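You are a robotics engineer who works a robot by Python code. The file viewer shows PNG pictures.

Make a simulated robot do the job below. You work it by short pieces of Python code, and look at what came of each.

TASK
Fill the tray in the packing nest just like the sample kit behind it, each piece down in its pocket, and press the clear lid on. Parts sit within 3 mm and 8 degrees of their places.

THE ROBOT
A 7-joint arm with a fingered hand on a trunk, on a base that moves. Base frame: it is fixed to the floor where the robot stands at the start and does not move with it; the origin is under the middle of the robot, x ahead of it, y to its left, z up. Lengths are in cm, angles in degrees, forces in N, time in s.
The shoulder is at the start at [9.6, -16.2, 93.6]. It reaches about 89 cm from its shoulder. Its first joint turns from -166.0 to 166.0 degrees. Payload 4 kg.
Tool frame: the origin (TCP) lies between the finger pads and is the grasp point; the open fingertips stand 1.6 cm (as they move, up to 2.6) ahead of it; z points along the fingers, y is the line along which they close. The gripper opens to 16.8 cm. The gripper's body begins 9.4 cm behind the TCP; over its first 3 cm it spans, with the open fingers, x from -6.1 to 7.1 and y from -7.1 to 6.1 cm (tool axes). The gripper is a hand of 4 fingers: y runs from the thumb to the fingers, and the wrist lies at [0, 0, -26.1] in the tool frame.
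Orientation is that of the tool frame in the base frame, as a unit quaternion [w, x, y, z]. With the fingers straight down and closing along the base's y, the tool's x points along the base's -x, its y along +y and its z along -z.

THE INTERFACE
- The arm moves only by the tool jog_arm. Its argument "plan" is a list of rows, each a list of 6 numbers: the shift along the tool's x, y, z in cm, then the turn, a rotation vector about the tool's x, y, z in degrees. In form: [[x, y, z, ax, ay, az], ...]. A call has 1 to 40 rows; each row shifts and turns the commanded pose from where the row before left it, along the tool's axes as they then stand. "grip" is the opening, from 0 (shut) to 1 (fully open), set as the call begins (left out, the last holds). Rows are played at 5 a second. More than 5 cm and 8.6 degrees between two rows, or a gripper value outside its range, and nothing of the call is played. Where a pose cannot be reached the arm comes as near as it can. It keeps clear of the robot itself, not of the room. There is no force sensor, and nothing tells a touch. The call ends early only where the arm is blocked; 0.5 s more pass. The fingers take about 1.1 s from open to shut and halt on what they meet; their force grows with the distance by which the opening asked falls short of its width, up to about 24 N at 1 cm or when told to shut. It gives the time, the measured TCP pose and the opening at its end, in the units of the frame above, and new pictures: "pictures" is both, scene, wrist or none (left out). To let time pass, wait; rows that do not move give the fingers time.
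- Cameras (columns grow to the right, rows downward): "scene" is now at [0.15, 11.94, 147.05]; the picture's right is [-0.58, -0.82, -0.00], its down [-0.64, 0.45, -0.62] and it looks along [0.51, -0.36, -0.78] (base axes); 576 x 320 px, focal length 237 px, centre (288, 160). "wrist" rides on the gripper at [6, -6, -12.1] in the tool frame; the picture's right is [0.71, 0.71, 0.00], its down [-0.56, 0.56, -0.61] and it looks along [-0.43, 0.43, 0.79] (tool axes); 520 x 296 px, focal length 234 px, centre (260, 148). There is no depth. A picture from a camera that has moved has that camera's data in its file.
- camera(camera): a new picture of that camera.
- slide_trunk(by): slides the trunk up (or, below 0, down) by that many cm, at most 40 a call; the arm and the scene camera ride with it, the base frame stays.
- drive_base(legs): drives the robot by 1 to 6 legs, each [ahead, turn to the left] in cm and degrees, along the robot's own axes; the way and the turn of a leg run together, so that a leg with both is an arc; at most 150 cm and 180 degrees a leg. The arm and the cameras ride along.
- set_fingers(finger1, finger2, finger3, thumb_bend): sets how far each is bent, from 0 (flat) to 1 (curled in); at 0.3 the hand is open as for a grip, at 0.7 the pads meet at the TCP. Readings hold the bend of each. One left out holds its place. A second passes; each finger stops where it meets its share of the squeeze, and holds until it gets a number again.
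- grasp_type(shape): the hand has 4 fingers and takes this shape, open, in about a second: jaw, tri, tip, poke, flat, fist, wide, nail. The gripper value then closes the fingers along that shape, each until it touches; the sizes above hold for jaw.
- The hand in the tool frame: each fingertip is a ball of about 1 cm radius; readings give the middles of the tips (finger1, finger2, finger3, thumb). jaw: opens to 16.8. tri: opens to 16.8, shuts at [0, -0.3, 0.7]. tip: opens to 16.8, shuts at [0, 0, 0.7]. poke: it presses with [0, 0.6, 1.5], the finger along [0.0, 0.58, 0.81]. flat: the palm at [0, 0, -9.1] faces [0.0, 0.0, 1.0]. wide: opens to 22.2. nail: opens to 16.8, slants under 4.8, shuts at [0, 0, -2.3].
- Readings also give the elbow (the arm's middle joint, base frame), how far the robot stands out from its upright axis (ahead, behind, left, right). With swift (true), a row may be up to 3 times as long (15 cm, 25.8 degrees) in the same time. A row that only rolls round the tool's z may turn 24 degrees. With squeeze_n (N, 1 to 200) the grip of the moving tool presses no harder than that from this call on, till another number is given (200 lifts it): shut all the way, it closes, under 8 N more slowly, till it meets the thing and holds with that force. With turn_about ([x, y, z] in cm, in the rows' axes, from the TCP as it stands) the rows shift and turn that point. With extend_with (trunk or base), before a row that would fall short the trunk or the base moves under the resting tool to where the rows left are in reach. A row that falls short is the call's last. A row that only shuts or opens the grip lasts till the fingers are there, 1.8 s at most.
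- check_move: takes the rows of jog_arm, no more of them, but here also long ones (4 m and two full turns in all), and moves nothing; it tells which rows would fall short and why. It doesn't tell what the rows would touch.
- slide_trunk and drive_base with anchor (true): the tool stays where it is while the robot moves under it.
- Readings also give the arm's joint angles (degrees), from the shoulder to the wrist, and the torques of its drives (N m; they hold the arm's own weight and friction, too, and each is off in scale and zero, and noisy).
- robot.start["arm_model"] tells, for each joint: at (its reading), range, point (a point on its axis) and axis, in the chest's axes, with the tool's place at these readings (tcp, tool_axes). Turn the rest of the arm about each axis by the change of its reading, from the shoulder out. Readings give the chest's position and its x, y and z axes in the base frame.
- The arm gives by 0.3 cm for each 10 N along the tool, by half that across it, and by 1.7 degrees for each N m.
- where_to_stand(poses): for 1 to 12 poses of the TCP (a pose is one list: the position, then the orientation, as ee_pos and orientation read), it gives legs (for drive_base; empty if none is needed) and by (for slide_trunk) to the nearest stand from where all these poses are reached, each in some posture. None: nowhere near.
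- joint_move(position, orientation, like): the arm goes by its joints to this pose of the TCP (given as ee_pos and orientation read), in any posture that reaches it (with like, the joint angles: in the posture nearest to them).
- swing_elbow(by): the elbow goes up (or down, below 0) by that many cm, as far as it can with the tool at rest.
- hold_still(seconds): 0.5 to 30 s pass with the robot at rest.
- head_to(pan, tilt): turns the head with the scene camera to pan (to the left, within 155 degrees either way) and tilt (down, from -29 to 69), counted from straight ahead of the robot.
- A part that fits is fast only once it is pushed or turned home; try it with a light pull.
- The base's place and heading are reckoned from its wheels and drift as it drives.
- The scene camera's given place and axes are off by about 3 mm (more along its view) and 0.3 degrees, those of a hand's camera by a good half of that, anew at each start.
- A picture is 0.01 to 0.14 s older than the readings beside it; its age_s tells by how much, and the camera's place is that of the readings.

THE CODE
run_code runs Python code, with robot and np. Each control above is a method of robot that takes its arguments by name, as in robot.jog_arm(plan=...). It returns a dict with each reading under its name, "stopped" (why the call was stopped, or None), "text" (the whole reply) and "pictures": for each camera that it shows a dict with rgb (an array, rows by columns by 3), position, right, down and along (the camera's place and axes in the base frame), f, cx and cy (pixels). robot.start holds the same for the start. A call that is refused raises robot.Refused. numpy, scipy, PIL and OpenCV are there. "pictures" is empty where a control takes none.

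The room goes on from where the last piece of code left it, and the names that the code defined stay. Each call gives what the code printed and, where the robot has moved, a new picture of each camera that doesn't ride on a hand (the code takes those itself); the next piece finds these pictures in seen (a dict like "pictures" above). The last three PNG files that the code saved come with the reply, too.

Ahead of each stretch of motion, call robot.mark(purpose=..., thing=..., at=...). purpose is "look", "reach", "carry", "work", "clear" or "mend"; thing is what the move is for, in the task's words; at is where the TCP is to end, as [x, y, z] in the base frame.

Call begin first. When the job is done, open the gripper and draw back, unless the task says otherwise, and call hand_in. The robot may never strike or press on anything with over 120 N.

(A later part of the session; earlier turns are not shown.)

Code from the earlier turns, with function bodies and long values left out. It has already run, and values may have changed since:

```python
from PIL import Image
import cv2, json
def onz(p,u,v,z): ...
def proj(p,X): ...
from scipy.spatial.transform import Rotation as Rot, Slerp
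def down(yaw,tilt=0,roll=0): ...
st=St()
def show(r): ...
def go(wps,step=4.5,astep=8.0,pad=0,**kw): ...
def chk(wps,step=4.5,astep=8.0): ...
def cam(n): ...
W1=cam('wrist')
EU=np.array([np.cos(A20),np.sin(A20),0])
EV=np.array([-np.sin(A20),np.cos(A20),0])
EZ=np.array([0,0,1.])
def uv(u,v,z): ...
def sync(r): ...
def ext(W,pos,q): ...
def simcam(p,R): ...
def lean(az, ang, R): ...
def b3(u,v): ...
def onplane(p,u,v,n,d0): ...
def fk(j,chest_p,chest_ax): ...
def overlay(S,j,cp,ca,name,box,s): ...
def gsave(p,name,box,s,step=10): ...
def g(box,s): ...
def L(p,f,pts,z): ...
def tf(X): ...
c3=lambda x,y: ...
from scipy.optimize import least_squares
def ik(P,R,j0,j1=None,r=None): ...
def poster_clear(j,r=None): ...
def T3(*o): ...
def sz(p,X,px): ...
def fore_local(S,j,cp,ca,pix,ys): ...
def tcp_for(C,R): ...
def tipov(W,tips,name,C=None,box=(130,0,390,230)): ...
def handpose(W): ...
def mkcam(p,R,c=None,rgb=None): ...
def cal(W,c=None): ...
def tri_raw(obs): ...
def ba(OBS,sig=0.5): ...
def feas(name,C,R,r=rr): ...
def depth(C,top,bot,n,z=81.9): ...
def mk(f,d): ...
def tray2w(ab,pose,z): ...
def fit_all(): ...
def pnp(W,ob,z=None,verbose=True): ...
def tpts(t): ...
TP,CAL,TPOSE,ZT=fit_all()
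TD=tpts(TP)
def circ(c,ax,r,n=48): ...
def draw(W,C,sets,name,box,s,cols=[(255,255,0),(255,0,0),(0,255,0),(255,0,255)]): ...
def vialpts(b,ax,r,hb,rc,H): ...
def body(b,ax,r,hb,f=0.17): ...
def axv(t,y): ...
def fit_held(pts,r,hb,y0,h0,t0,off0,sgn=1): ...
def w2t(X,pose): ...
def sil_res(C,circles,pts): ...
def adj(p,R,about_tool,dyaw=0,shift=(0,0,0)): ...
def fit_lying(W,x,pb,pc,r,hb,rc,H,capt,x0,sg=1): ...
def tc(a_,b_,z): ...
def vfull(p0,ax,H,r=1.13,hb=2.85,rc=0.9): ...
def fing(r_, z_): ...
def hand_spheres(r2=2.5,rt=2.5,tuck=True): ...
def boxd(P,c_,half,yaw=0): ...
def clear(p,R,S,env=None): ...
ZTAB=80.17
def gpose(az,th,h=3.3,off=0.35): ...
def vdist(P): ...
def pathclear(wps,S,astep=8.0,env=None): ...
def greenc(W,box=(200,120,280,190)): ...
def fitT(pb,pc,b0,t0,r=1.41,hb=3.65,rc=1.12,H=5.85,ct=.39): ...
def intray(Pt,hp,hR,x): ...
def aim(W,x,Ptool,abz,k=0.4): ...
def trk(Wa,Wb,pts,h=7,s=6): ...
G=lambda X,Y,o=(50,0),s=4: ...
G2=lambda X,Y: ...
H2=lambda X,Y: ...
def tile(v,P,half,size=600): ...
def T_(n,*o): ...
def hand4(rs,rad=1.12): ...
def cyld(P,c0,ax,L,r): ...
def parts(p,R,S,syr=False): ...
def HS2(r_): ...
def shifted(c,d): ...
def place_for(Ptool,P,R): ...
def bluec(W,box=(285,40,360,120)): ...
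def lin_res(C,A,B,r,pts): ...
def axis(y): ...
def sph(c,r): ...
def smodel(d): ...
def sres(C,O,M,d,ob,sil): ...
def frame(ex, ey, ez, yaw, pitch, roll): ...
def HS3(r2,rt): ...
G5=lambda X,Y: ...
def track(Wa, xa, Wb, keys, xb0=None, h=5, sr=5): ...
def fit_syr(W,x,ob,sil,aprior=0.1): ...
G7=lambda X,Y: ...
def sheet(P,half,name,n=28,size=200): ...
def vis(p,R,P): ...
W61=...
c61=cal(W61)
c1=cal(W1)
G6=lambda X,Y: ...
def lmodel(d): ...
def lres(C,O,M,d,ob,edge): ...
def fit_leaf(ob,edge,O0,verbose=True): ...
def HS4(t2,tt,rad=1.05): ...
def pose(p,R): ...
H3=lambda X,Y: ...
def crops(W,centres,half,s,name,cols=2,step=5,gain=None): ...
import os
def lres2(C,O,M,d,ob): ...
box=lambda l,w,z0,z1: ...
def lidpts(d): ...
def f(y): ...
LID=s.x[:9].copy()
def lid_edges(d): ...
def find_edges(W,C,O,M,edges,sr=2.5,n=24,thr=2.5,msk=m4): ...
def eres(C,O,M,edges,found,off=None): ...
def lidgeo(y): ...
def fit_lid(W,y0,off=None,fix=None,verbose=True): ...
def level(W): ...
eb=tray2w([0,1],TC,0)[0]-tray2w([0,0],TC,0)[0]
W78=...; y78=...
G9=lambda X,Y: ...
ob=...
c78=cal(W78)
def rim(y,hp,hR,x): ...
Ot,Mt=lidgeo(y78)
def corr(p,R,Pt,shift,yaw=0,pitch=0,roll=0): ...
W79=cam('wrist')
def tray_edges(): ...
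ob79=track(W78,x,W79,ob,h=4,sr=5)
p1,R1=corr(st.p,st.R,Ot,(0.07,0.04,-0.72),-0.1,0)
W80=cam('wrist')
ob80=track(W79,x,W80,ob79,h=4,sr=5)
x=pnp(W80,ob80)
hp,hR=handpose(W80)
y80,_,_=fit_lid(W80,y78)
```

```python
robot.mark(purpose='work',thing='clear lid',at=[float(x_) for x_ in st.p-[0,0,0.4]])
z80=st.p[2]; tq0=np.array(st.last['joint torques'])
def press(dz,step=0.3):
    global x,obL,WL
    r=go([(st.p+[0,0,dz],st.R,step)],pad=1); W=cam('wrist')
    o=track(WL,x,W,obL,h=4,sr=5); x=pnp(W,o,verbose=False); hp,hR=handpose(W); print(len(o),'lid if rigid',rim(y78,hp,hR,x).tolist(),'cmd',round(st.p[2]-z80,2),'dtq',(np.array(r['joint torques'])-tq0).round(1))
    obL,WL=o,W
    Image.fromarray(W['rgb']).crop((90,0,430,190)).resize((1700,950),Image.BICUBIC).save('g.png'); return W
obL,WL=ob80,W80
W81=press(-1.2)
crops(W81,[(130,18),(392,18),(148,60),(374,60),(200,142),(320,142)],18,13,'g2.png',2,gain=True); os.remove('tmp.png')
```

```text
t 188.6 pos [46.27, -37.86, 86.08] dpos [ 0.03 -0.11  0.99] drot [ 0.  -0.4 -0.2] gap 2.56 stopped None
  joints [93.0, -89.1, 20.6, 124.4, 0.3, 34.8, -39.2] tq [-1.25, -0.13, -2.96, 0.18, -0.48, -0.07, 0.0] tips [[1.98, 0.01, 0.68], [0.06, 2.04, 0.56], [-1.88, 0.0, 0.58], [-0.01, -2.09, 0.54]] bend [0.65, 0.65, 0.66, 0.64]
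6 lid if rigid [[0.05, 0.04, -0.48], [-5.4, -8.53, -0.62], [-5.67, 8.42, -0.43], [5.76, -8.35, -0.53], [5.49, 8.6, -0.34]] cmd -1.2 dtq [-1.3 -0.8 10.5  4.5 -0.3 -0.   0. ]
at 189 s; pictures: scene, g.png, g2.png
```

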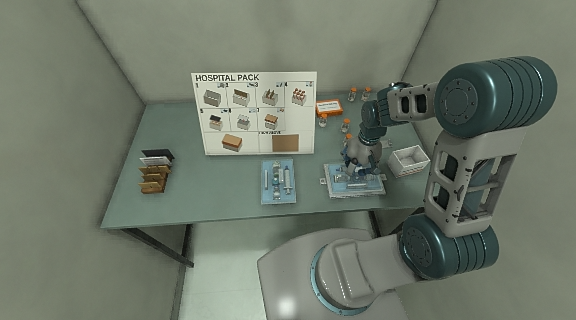

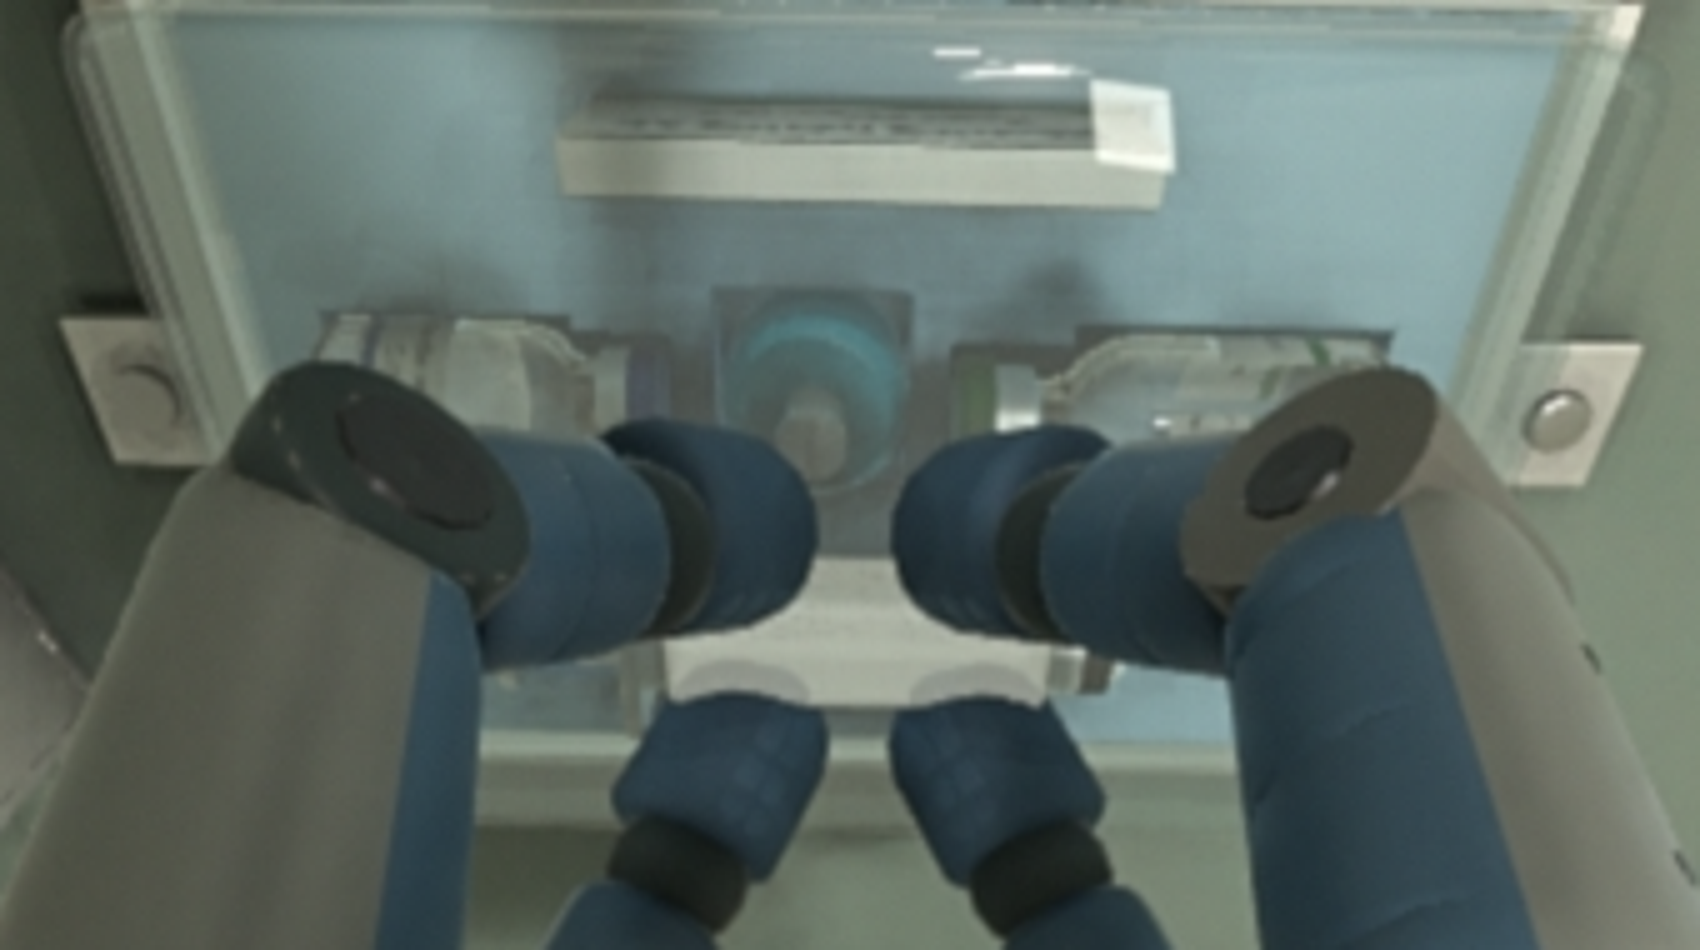

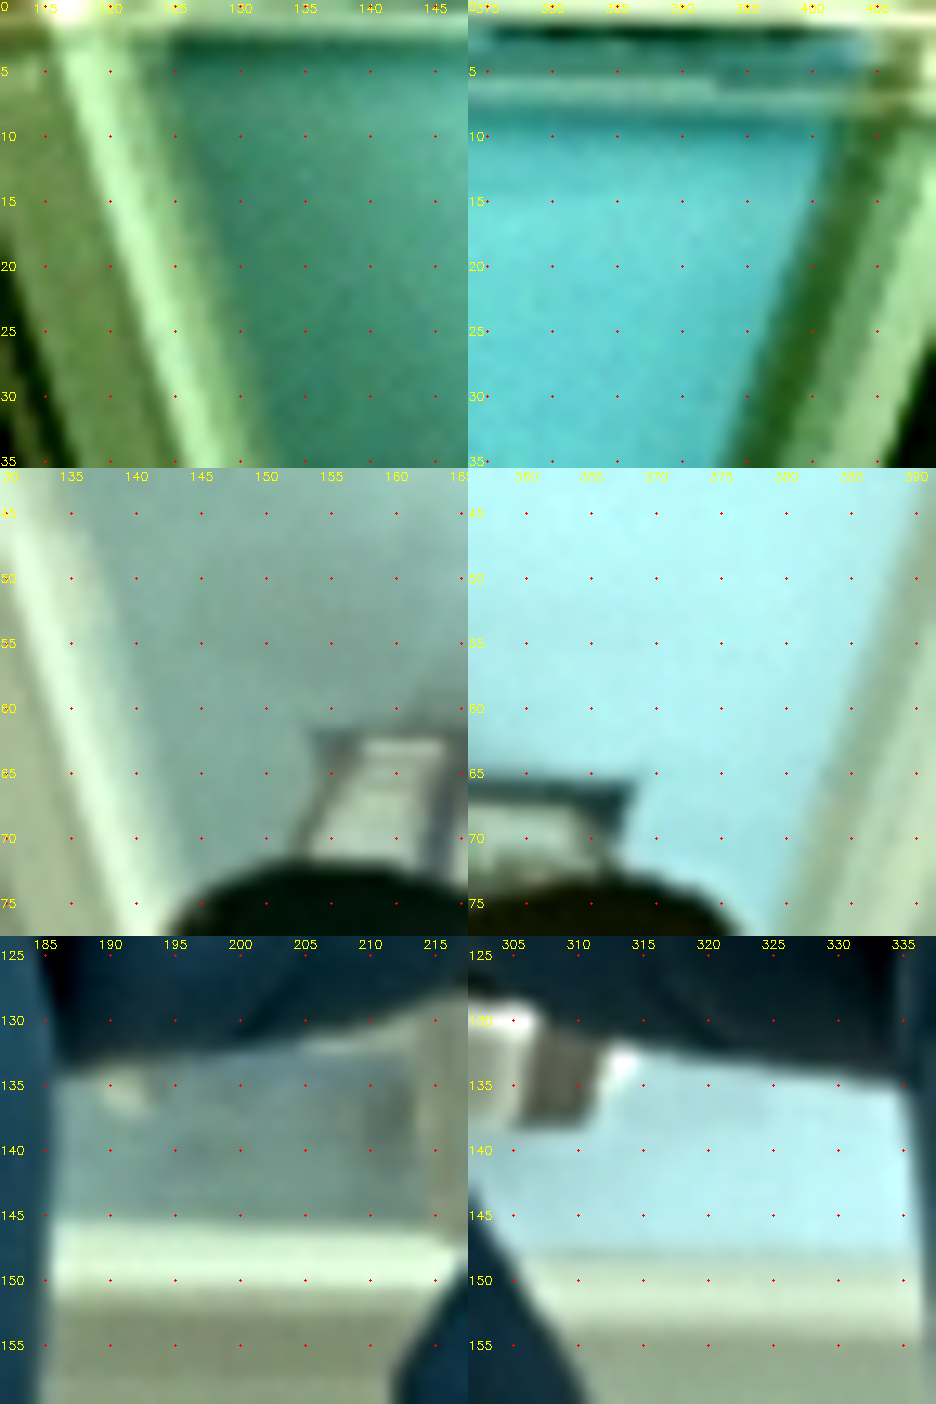

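```python
crops(W61,[(98,66),(68,146),(246,158),(94,114)],14,17,'g.png',2,gain=True)
crops(W1,[(313,84),(336,156),(184,137),(226,190)],14,17,'g2.png',2,gain=True); os.remove('tmp.png')
```

```text
at 189 s; pictures: g.png, g2.png
```

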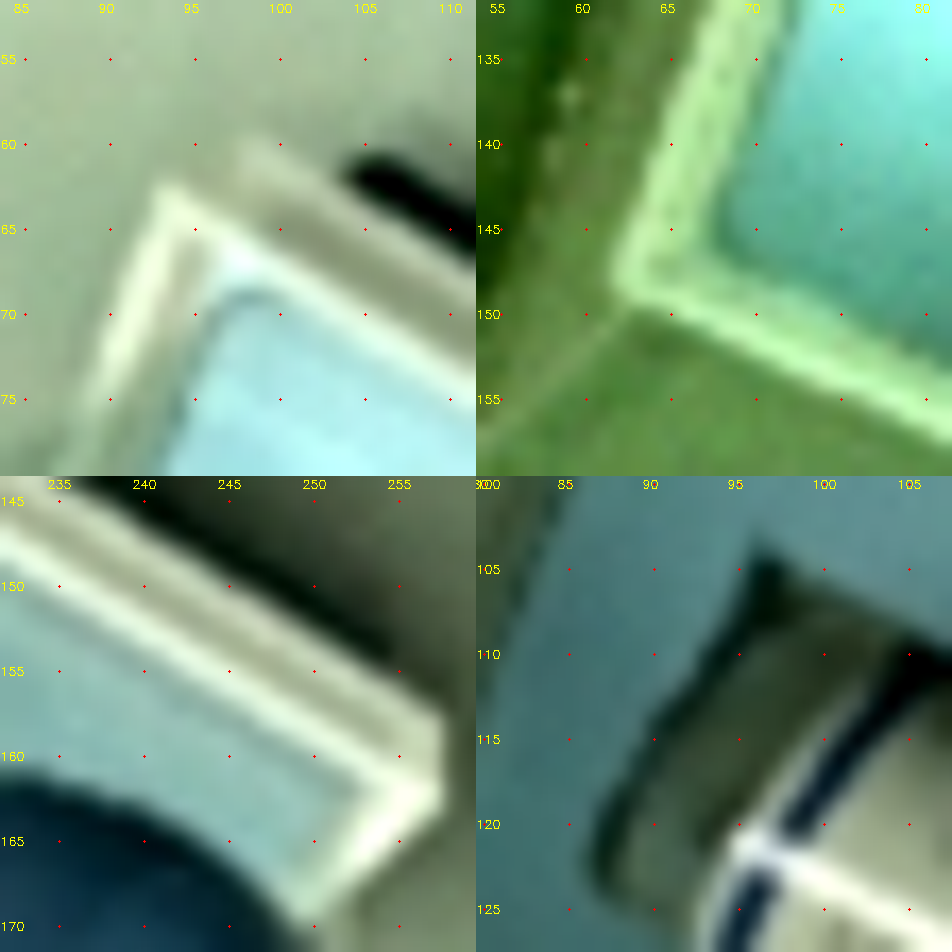

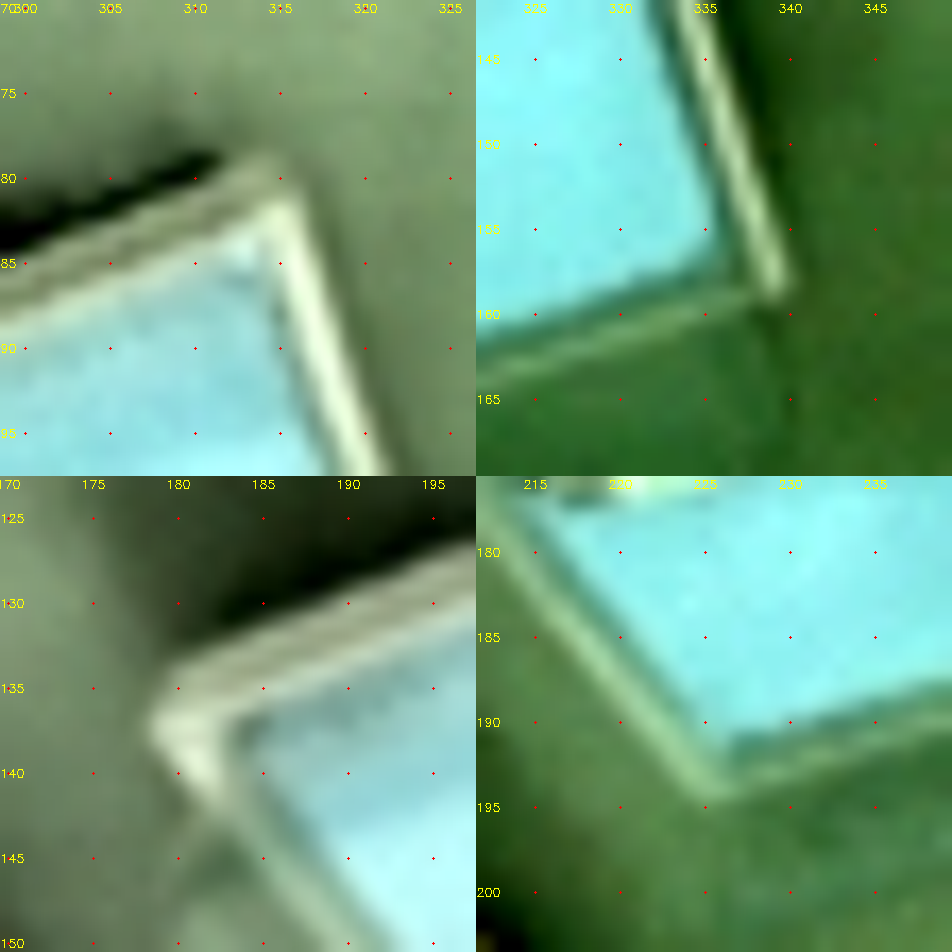

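```python
L_,W_,hb=LID[0],LID[1],LID[2]
def f(y):
    u0,v0,yaw,zt,d,dz,hb=y[:7]; c_,s_=np.cos(np.radians(yaw)),np.sin(np.radians(yaw))
    P=lambda a,b,z: uv(u0+c_*b+s_*a,v0+s_*b-c_*a,zt+z)
    C=shifted(c61,[0,0,dz]); C1=shifted(c1,y[7:10])
    o=[(P(-W_,-L_,hb-d),(93.0,62.0)),(P(W_,-L_,hb-d),(61.3,148.8)),(P(-W_,L_,hb-d),(257.8,162.8)),(P(-W_,-L_,-d),(98.5,59.3)),(P(-W_,L_,-d),(257.8,157.3)),(P(5.59,-8.46,0),(67.8,146)),(P(*TD['bbN'],0),(96.0,103.0)),(P(-5.59,-8.46,ZTAB-zt),(105.3,60.2))]
    o1=[(P(W_,-L_,hb-d),(315.7,81)),(P(-W_,-L_,hb-d),(340,159)),(P(W_,L_,hb-d),(178,137)),(P(-W_,L_,hb-d),(225,194.8)),(P(-5.59,-8.46,0),(336,156.5)),(P(-5.59,8.46,0),(225.7,191.7)),(P(W_,-L_,-d),(314.3,78.3))]
    return np.r_[np.ravel([proj(C,a)-b for a,b in o])/.5,np.ravel([proj(C1,a)-b for a,b in o1])/.5,dz/.15,(hb-.7)/.08,y[7:10]/[.5,.5,.2]]
s=least_squares(f,[56,7.2,0,81.85,.4,0,.7,0,0,0],loss='soft_l1'); print(s.x.round(2),np.sqrt(np.diag(np.linalg.inv(s.jac.T@s.jac))).round(2),s.fun.round(1))
```

```text
[ 5.578e+01  7.510e+00 -5.600e-01  8.138e+01  4.300e-01  1.000e-02
  7.600e-01 -7.000e-02  5.800e-01 -1.000e-01] [0.02 0.04 0.14 0.1  0.09 0.08 0.07 0.05 0.06 0.1 ] [ 0.6 -0.1 -0.8 -2.1 -0.3 -0.  -0.3 -0.6 -0.1  2.  -2.8 -0.5  3.1  1.4
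  0.5  0.5 -0.9  0.2  0.3 -1.2 -0.1  1.5  0.1  0.2  1.9 -0.7  0.7  0.
 -0.8 -0.   0.1  0.8 -0.1  1.2 -0.5]
at 189 s; pictures: none, as the robot has not moved
```

```python
W82=press(-0.5,0.25)
```

```text
t 189.3 pos [46.27, -37.86, 86.06] dpos [ 0.03 -0.11  1.47] drot [ 0.  -0.4 -0.2] gap 2.57 stopped None
  joints [92.9, -88.9, 20.7, 124.4, 0.2, 34.7, -39.2] tq [-1.68, -0.51, 1.99, 2.31, -0.43, -0.42, 0.02] tips [[1.98, 0.01, 0.68], [0.06, 2.04, 0.56], [-1.88, 0.0, 0.58], [-0.01, -2.09, 0.54]] bend [0.65, 0.65, 0.66, 0.64]
6 lid if rigid [[0.05, 0.04, -0.49], [-5.39, -8.53, -0.65], [-5.68, 8.42, -0.45], [5.77, -8.33, -0.54], [5.48, 8.61, -0.34]] cmd -1.7 dtq [-1.8 -1.1 15.4  6.6 -0.2 -0.4  0. ]
at 189 s; pictures: scene, g.png
```

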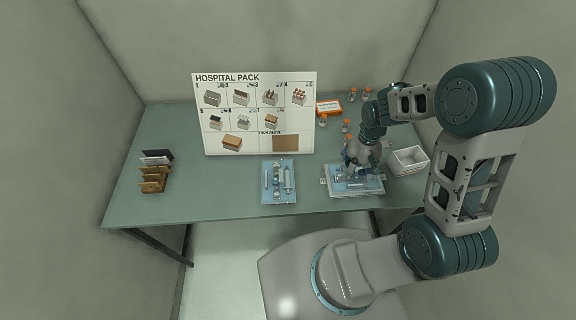

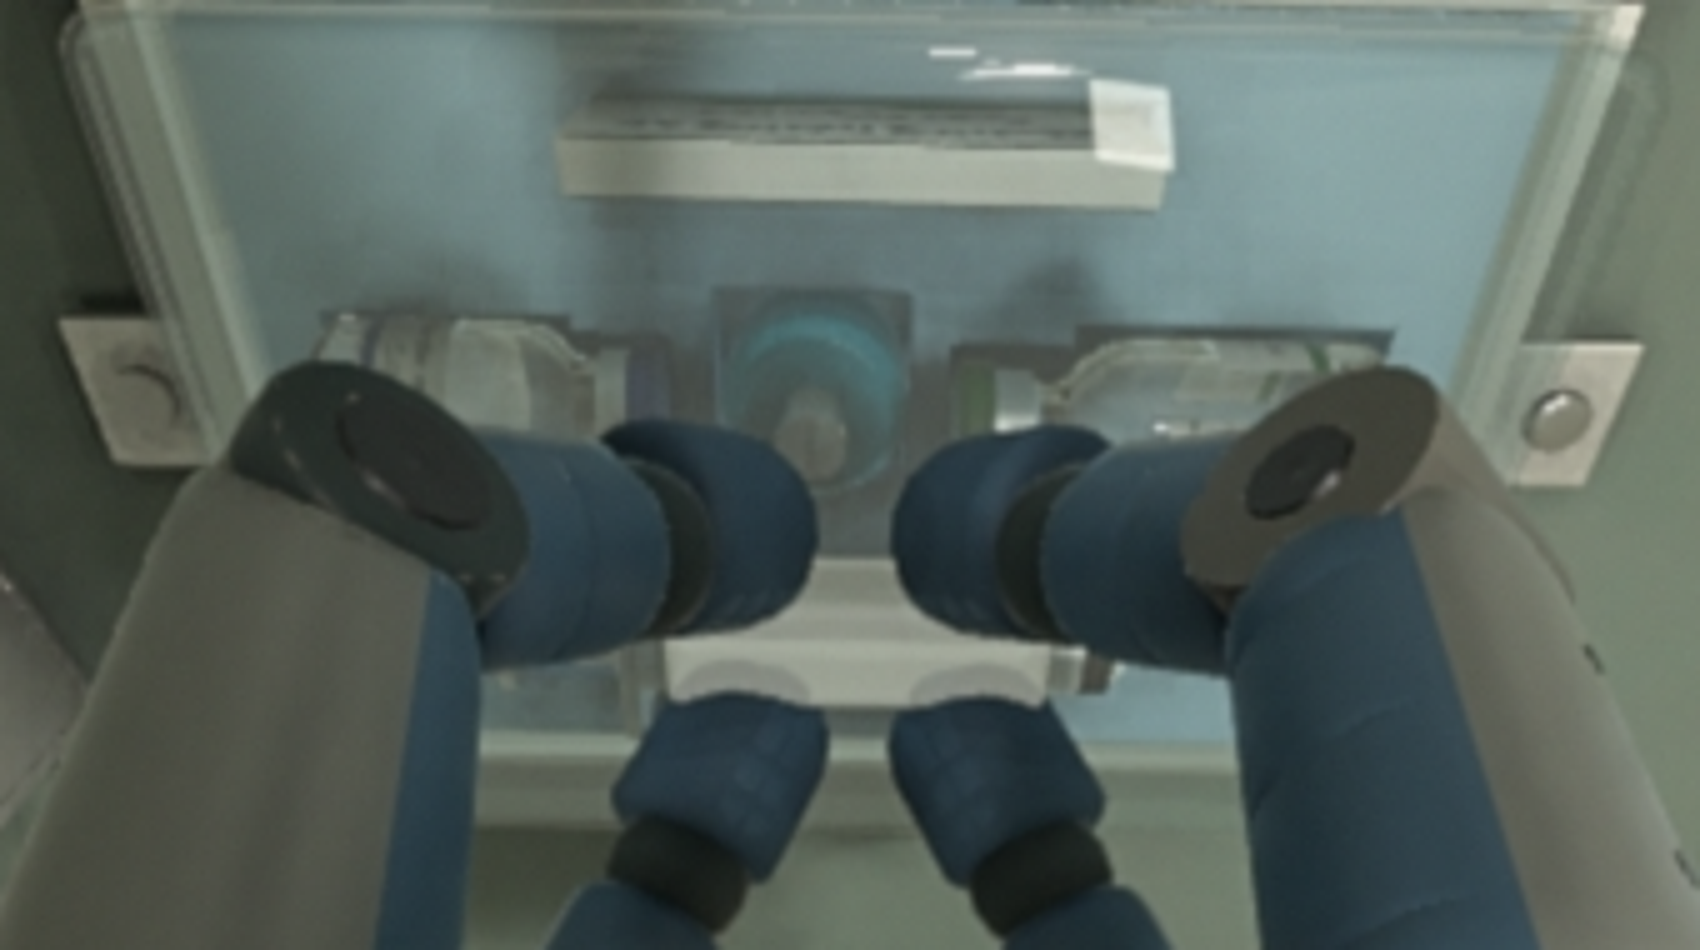

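```python
W83=press(1.75,0.6)
def shiftpx(Wa,Wb,q,h=6): 
    A=cv2.cvtColor(Wa['rgb'],cv2.COLOR_RGB2GRAY).astype(np.float32);B=cv2.cvtColor(Wb['rgb'],cv2.COLOR_RGB2GRAY).astype(np.float32); sr=5
    T=cv2.resize(cv2.getRectSubPix(A,(2*h+1,2*h+1),q),None,fx=8,fy=8,interpolation=cv2.INTER_CUBIC); I=cv2.resize(cv2.getRectSubPix(B,(2*(h+sr)+1,2*(h+sr)+1),q),None,fx=8,fy=8,interpolation=cv2.INTER_CUBIC)
    _,mx,_,loc=cv2.minMaxLoc(cv2.matchTemplate(I,T,cv2.TM_CCOEFF_NORMED)); return (np.array(loc)/8-sr).round(2),round(mx,2)
for n_,q in (('nest tab L',(103.,63.)),('nest tab R',(417.,69.)),('pocket L',(154.,62.)),('pocket R',(368.,66.)),('leaflet L',(202.,37.)),('leaflet R',(322.,41.)),('handle',(260.,111.))): print(n_,shiftpx(W82,W83,q,4))
```

```text
t 190.3 pos [46.31, -37.75, 86.26] dpos [ 0.07  0.   -0.08] drot [-0.2  0.1 -0.1] gap 2.56 stopped None
  joints [92.4, -89.0, 19.7, 124.8, 0.7, 35.5, -39.0] tq [-1.02, -1.01, -14.19, -4.45, -0.3, 0.08, 0.1] tips [[1.98, 0.01, 0.68], [0.06, 2.04, 0.56], [-1.88, 0.0, 0.58], [-0.01, -2.09, 0.54]] bend [0.65, 0.65, 0.66, 0.64]
5 lid if rigid [[0.01, 0.01, -0.37], [-5.52, -8.49, -0.42], [-5.62, 8.46, -0.34], [5.64, -8.43, -0.39], [5.54, 8.52, -0.31]] cmd 0.05 dtq [-1.1 -1.6 -0.7 -0.2 -0.1  0.1  0.1]
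nest tab L (array([ 2.38, -0.88]), 1.0)
nest tab R (array([-1.38,  0.  ]), 1.0)
pocket L (array([0.5 , 0.88]), 0.96)
pocket R (array([ 0.25, -1.12]), 0.96)
leaflet L (array([0.62, 0.12]), 0.97)
leaflet R (array([ 0.25, -0.62]), 0.99)
handle (array([ 0.62, -0.25]), 1.0)
at 190 s; pictures: scene, g.png
```

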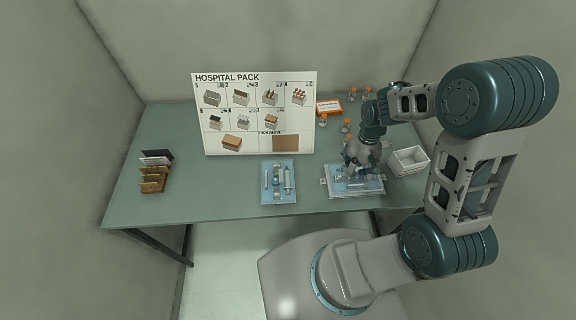

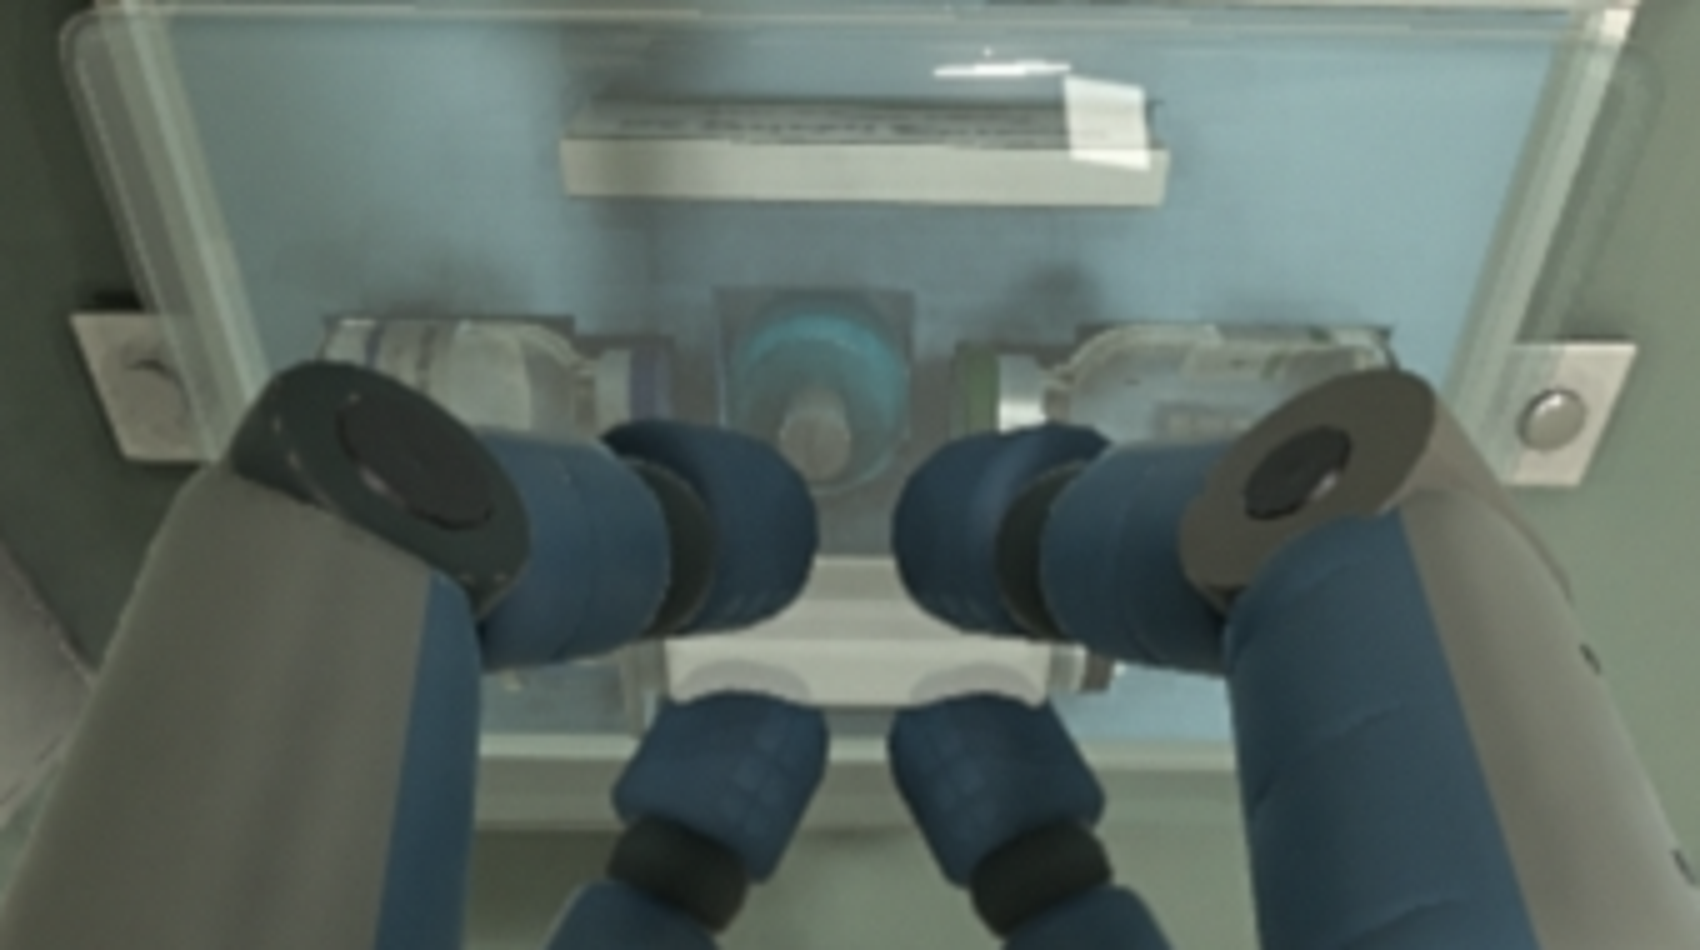

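```python
W84=press(-0.45,0.25)
for n_,q in (('nest tab L',(103.,63.)),('nest tab R',(417.,69.)),('pocket L',(154.,62.)),('pocket R',(368.,66.))): print(n_,shiftpx(W82,W84,q,4))
pE=uv(58.5,-20.5,99)
robot.mark(purpose='clear',thing='clear lid',at=[float(x_) for x_ in pE])
r=robot.jog_arm(plan=[[0]*6],grip=0.32); show(r)
```

```text
t 191.0 pos [46.28, -37.79, 86.29] dpos [ 0.04 -0.04  0.4 ] drot [-0.1 -0.1  0. ] gap 2.56 stopped None
  joints [92.5, -88.8, 20.0, 125.0, 0.5, 35.0, -39.1] tq [-0.57, -0.67, -11.09, -3.16, -0.72, 0.44, 0.01] tips [[1.98, 0.01, 0.68], [0.06, 2.04, 0.56], [-1.88, 0.0, 0.58], [-0.01, -2.09, 0.54]] bend [0.65, 0.65, 0.66, 0.64]
5 lid if rigid [[0.03, -0.03, -0.45], [-5.46, -8.57, -0.54], [-5.63, 8.38, -0.41], [5.7, -8.45, -0.49], [5.52, 8.5, -0.36]] cmd -0.4 dtq [-0.7 -1.3  2.4  1.1 -0.5  0.5  0. ]
nest tab L (array([1.88, 0.  ]), 1.0)
nest tab R (array([0.12, 1.  ]), 1.0)
pocket L (array([1.75, 0.62]), 0.9)
pocket R (array([ 1.25, -0.5 ]), 0.97)
t 192.9 pos [46.32, -37.66, 86.18] dpos [0.08 0.09 0.29] drot [-0.2  0.  -0.1] gap 5.15 stopped None
  joints [92.4, -88.9, 19.9, 125.0, 0.6, 35.1, -39.0] tq [0.02, -0.34, -10.39, -2.84, -0.04, 0.05, 0.05] tips [[3.55, 0.01, 0.64], [-0.08, 3.59, 0.76], [-3.67, 0.02, 0.69], [0.02, -3.58, 0.72]] bend [0.58, 0.57, 0.57, 0.58]
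at 193 s; pictures: scene, g.png
```

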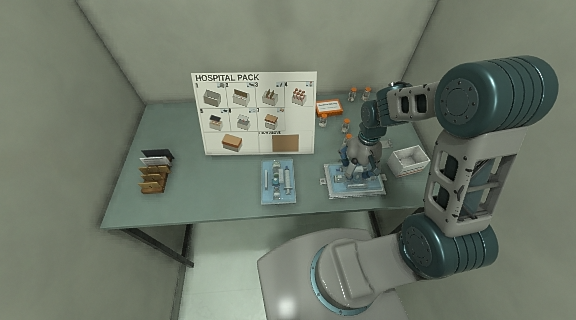

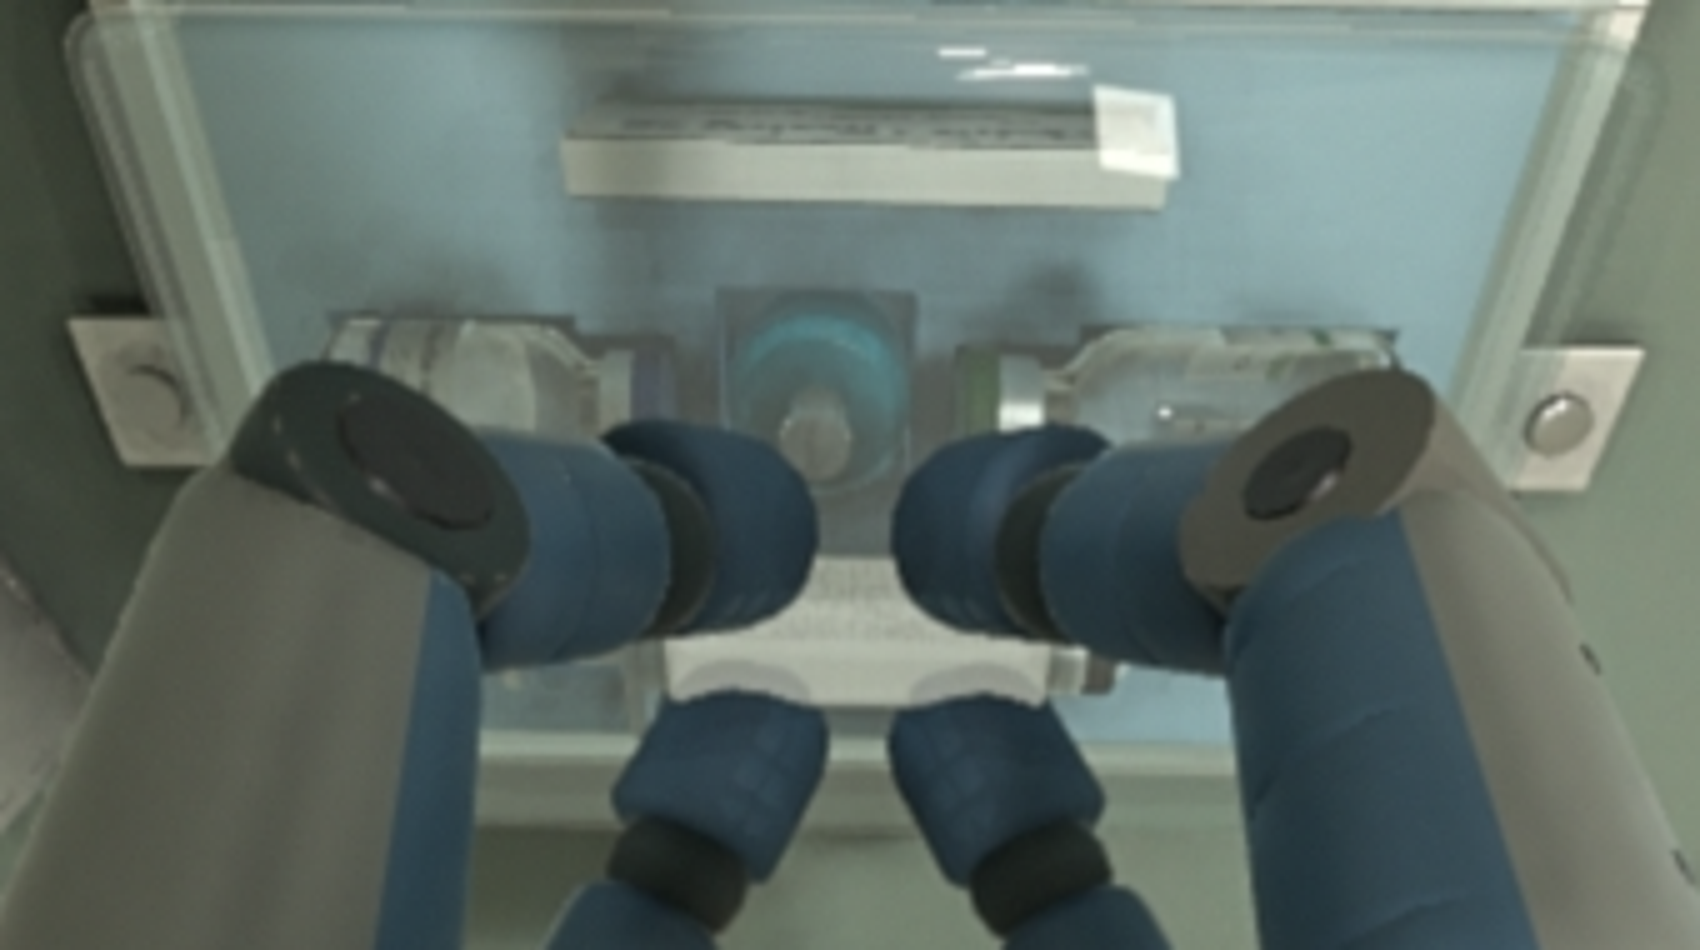

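```python
RE=down(-65); pE=uv(53.5,-19.7,98)
robot.mark(purpose='clear',thing='clear lid',at=[float(x_) for x_ in pE])
c=chk([(st.p+[0,0,4],st.R,2),(pE,RE,3)])
if 'every row' in c['text']:
    r=go([(st.p+[0,0,4],st.R,2)])
    r=go([(pE,RE,2.2)],pad=2,grip=1.0)
    W85=cam('wrist'); Image.fromarray(W85['rgb']).crop((130,10,390,190)).resize((1560,1080),Image.BICUBIC).save('g.png')
    S85=cam('scene'); Image.fromarray(S85['rgb']).crop((90,50,450,250)).resize((1440,800),Image.BICUBIC).save('s.png')
```

```text
5 every row is in reach
fingertips at the last pose, as now bent (base frame): [[42.2, -33.6, 97.3], [46.9, -35.3, 97.2], [45.2, -40.2, 97.3], [40.4, -38.3, 97.3]]
t 194.0 pos [46.27, -37.72, 89.85] dpos [ 0.03  0.03 -0.04] drot [-0.   0.2 -0.2] gap 5.4 stopped None
  joints [91.8, -88.3, 13.7, 124.2, 0.7, 42.2, -39.1] tq [-0.63, 0.16, -12.21, -5.1, -0.02, 0.03, 0.01] tips [[3.66, 0.03, 0.75], [-0.03, 3.63, 0.64], [-3.74, -0.03, 0.67], [0.06, -3.64, 0.72]] bend [0.57, 0.57, 0.57, 0.57]
t 195.2 pos [43.73, -36.87, 97.76] dpos [ 0.19 -0.06 -0.24] drot [-0.1 -0.2  0.3] gap 16.64 stopped None
  joints [92.8, -89.3, -1.0, 123.9, 0.0, 57.0, -37.3] tq [-0.58, 0.86, -9.71, -6.16, -0.09, 0.11, -0.04] tips [[9.39, 0.06, 0.75], [0.03, 9.44, 0.55], [-9.39, 0.03, 0.71], [0.04, -9.35, 0.57]] bend [0.3, 0.3, 0.3, 0.31]
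at 195 s; pictures: scene, g.png, s.png
```

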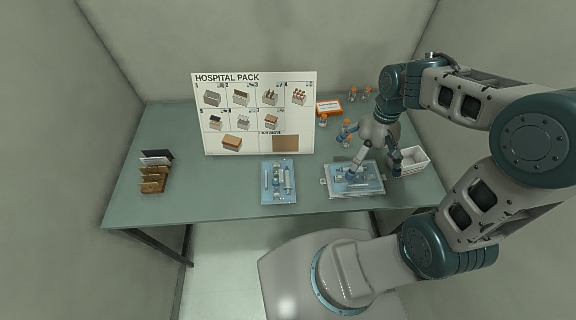

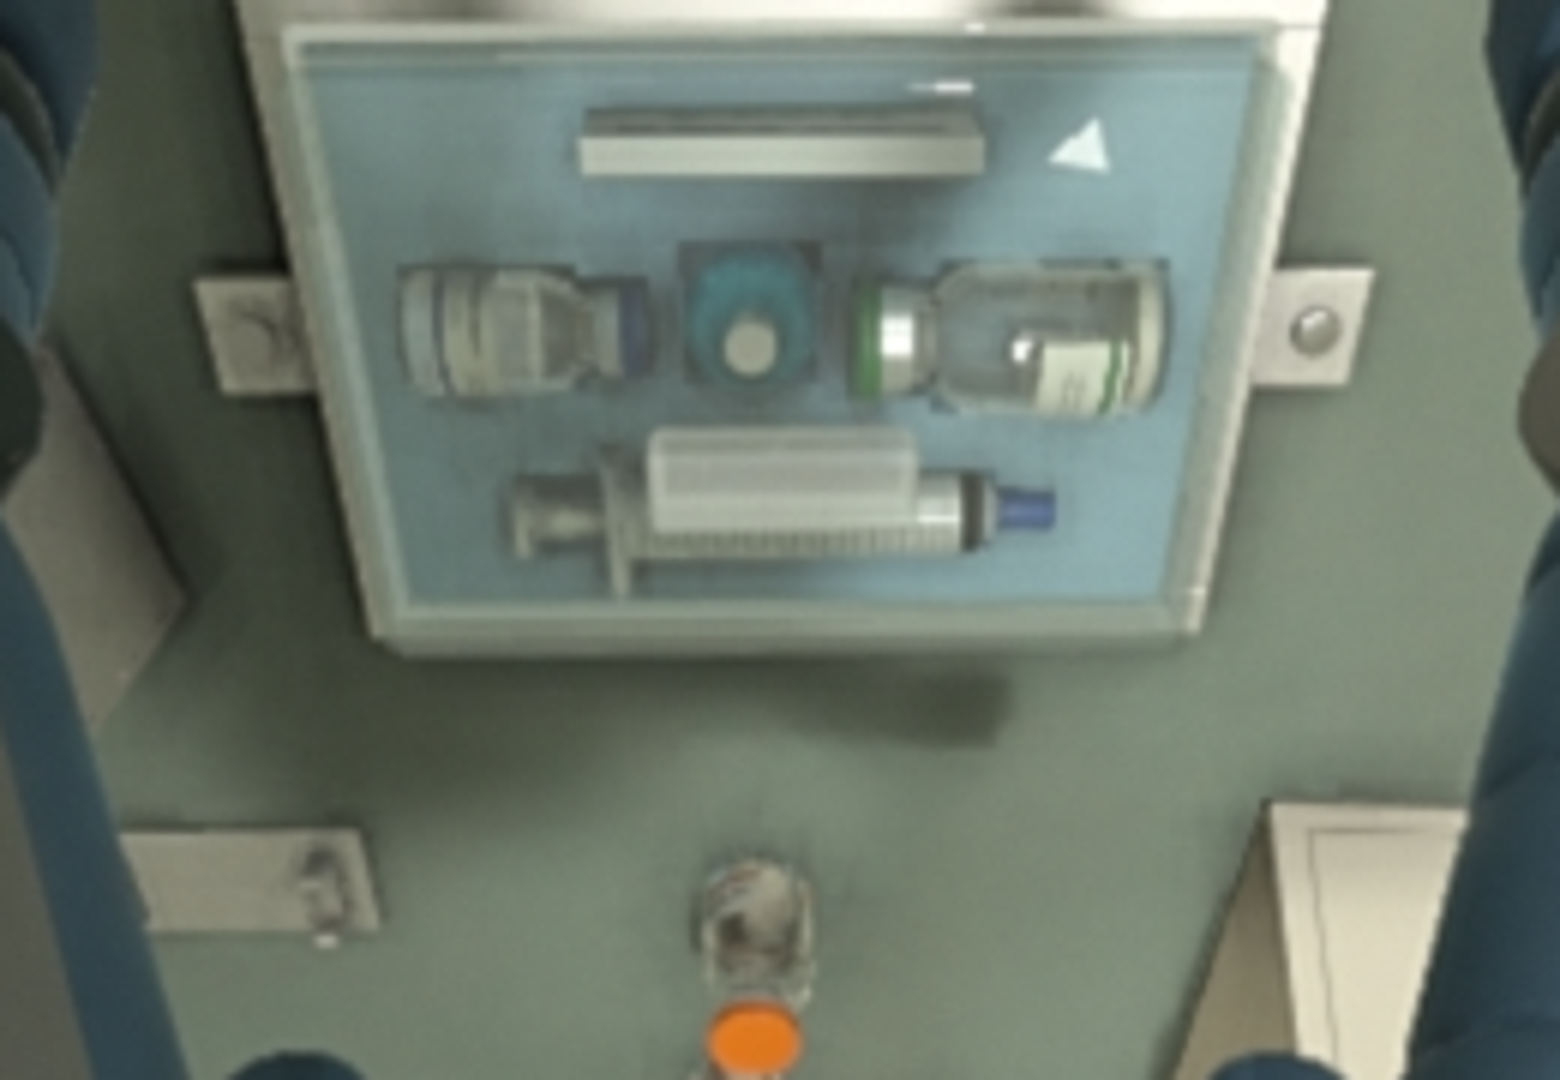

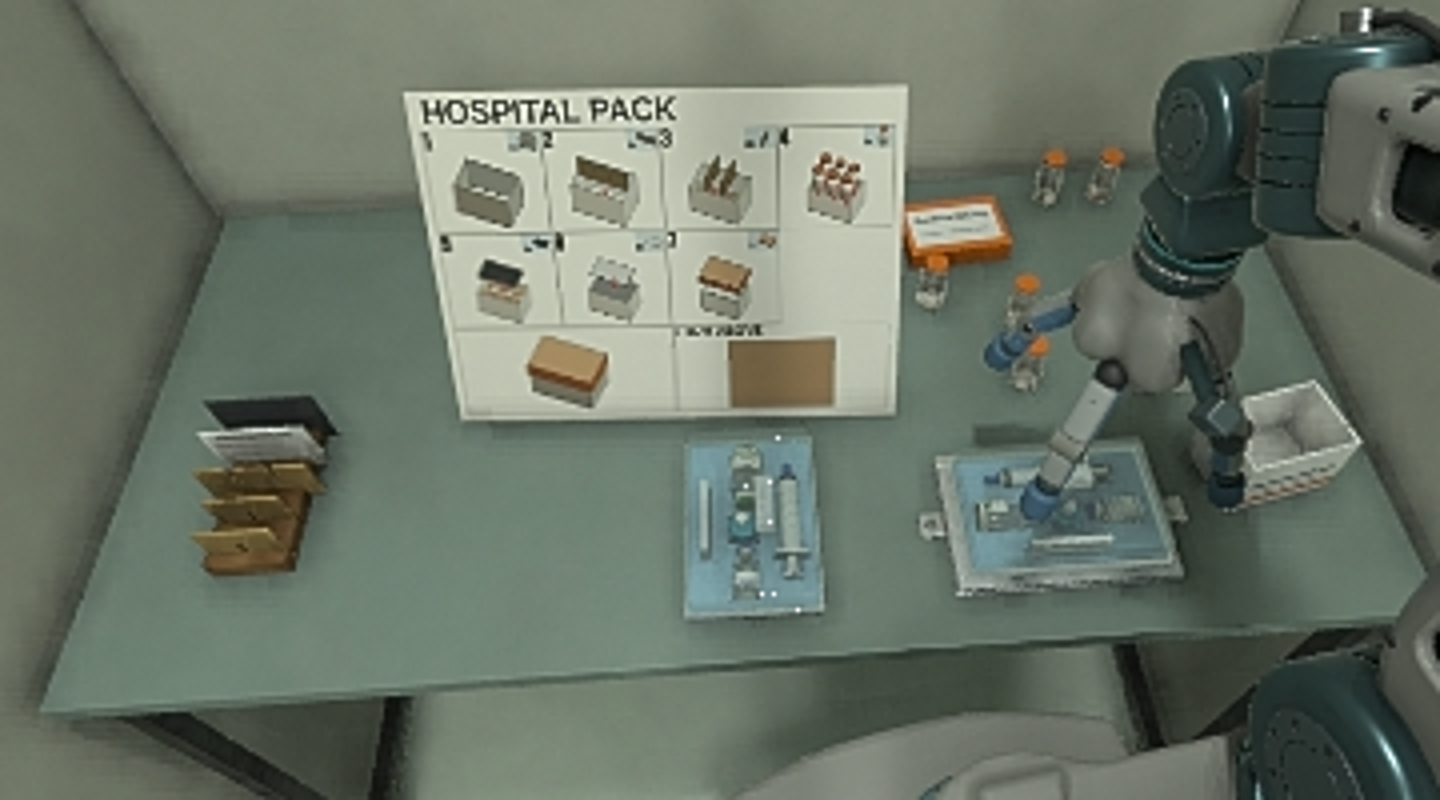

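```python
GA=lambda X,Y:G(X,Y,(130,10),6)
ob={'adRN':GA(678,241),'adLN':GA(823,240),'bbN':GA(397,265),'bsN':GA(576,264),'gsN':GA(941,259),'gbN':GA(1170,258),'lfRN':GA(585,108),'syRN':GA(508,477)}
x=pnp(W85,ob); C=cal(W85); Tt=lambda a,b,z: tray2w([a,b],x,ZT+x[3]+z)[0]
sets=[np.vstack([vfull(Tt(-.31,7.33,.33),-eb,5.83,1.42,3.65,1.12),vfull(Tt(-.6,-7.25,.25),eb,4.52)]),
 np.vstack([circ(Tt(-.81,-.615,.65),EZ,1.28),circ(Tt(-.81,-.615,1.95),EZ,.5),circ(Tt(3.37,5.7,.33),eb,.38),circ(Tt(3.37,-5.6,.33),eb,.72)]+[[Tt(3.37+s_*1.48,-3.57,1.18)] for s_ in(-1,1)]),
 [Tt(-4.08+a_*.325,.04+b_*3.45,1.76) for a_ in(-1,1) for b_ in np.linspace(-1,1,15)],
 [Tt(a_*5.84,b_*8.74,.27) for a_ in (-1,1) for b_ in np.linspace(-1,1,25)]+[Tt(a_*5.84,b_*8.74,.27) for b_ in (-1,1) for a_ in np.linspace(-1,1,18)]+[Tt(1.2+a_*.8,b_*2.5,3.8) for a_ in(-1,1) for b_ in(-1,1)]]
draw(W85,C,sets,'g.png',(165,5,360,125),8)
print('elbow',tf(np.array(st.last['elbow'])))
fit=[tf(onz(c_,*q,ZTAB+0.3)) for c_,q in ((C,GA(192,276)),(C,GA(1376,267)))]; print('tabs',fit,[tf(onz(c78,*G9(*q),ZTAB+.3)) for q in ((107,279),(1598,294))])
```

```text
pose [ 55.11 -19.77   0.55   0.09] {}
elbow [ 27.99 -23.17 136.36]
tabs [array([ 54.05, -31.81,  80.47]), array([53.8 , -7.73, 80.47])] [array([ 54.03, -31.69,  80.47]), array([53.8 , -7.8 , 80.47])]
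at 195 s; pictures: g.png
```

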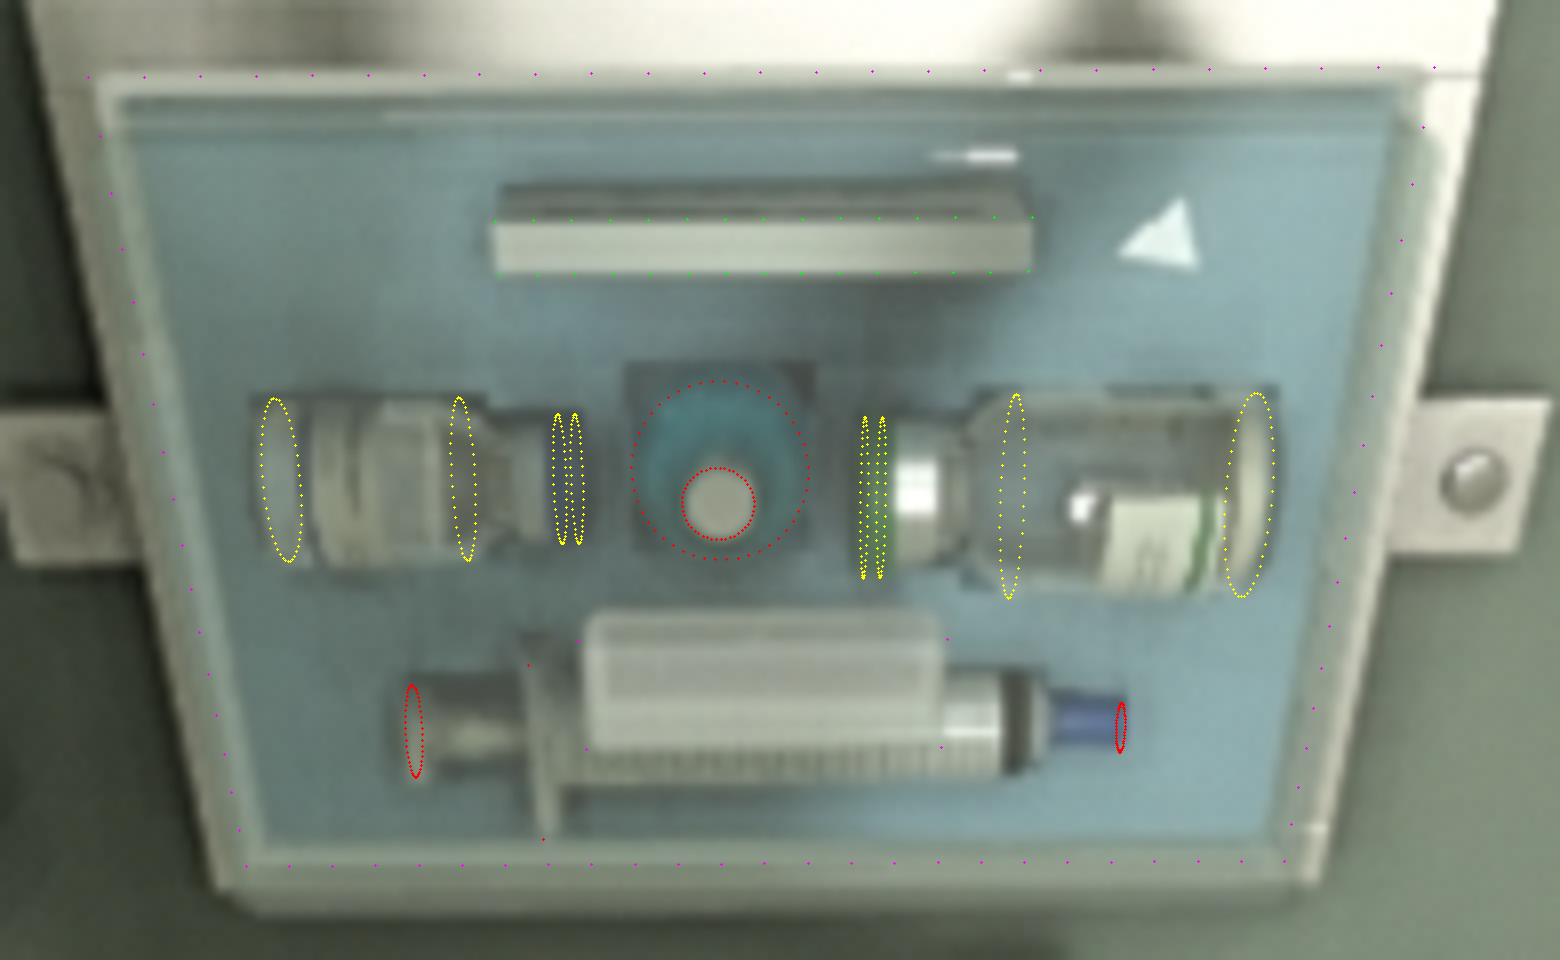

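Request:
hand_in()

```text
Handed in.
```

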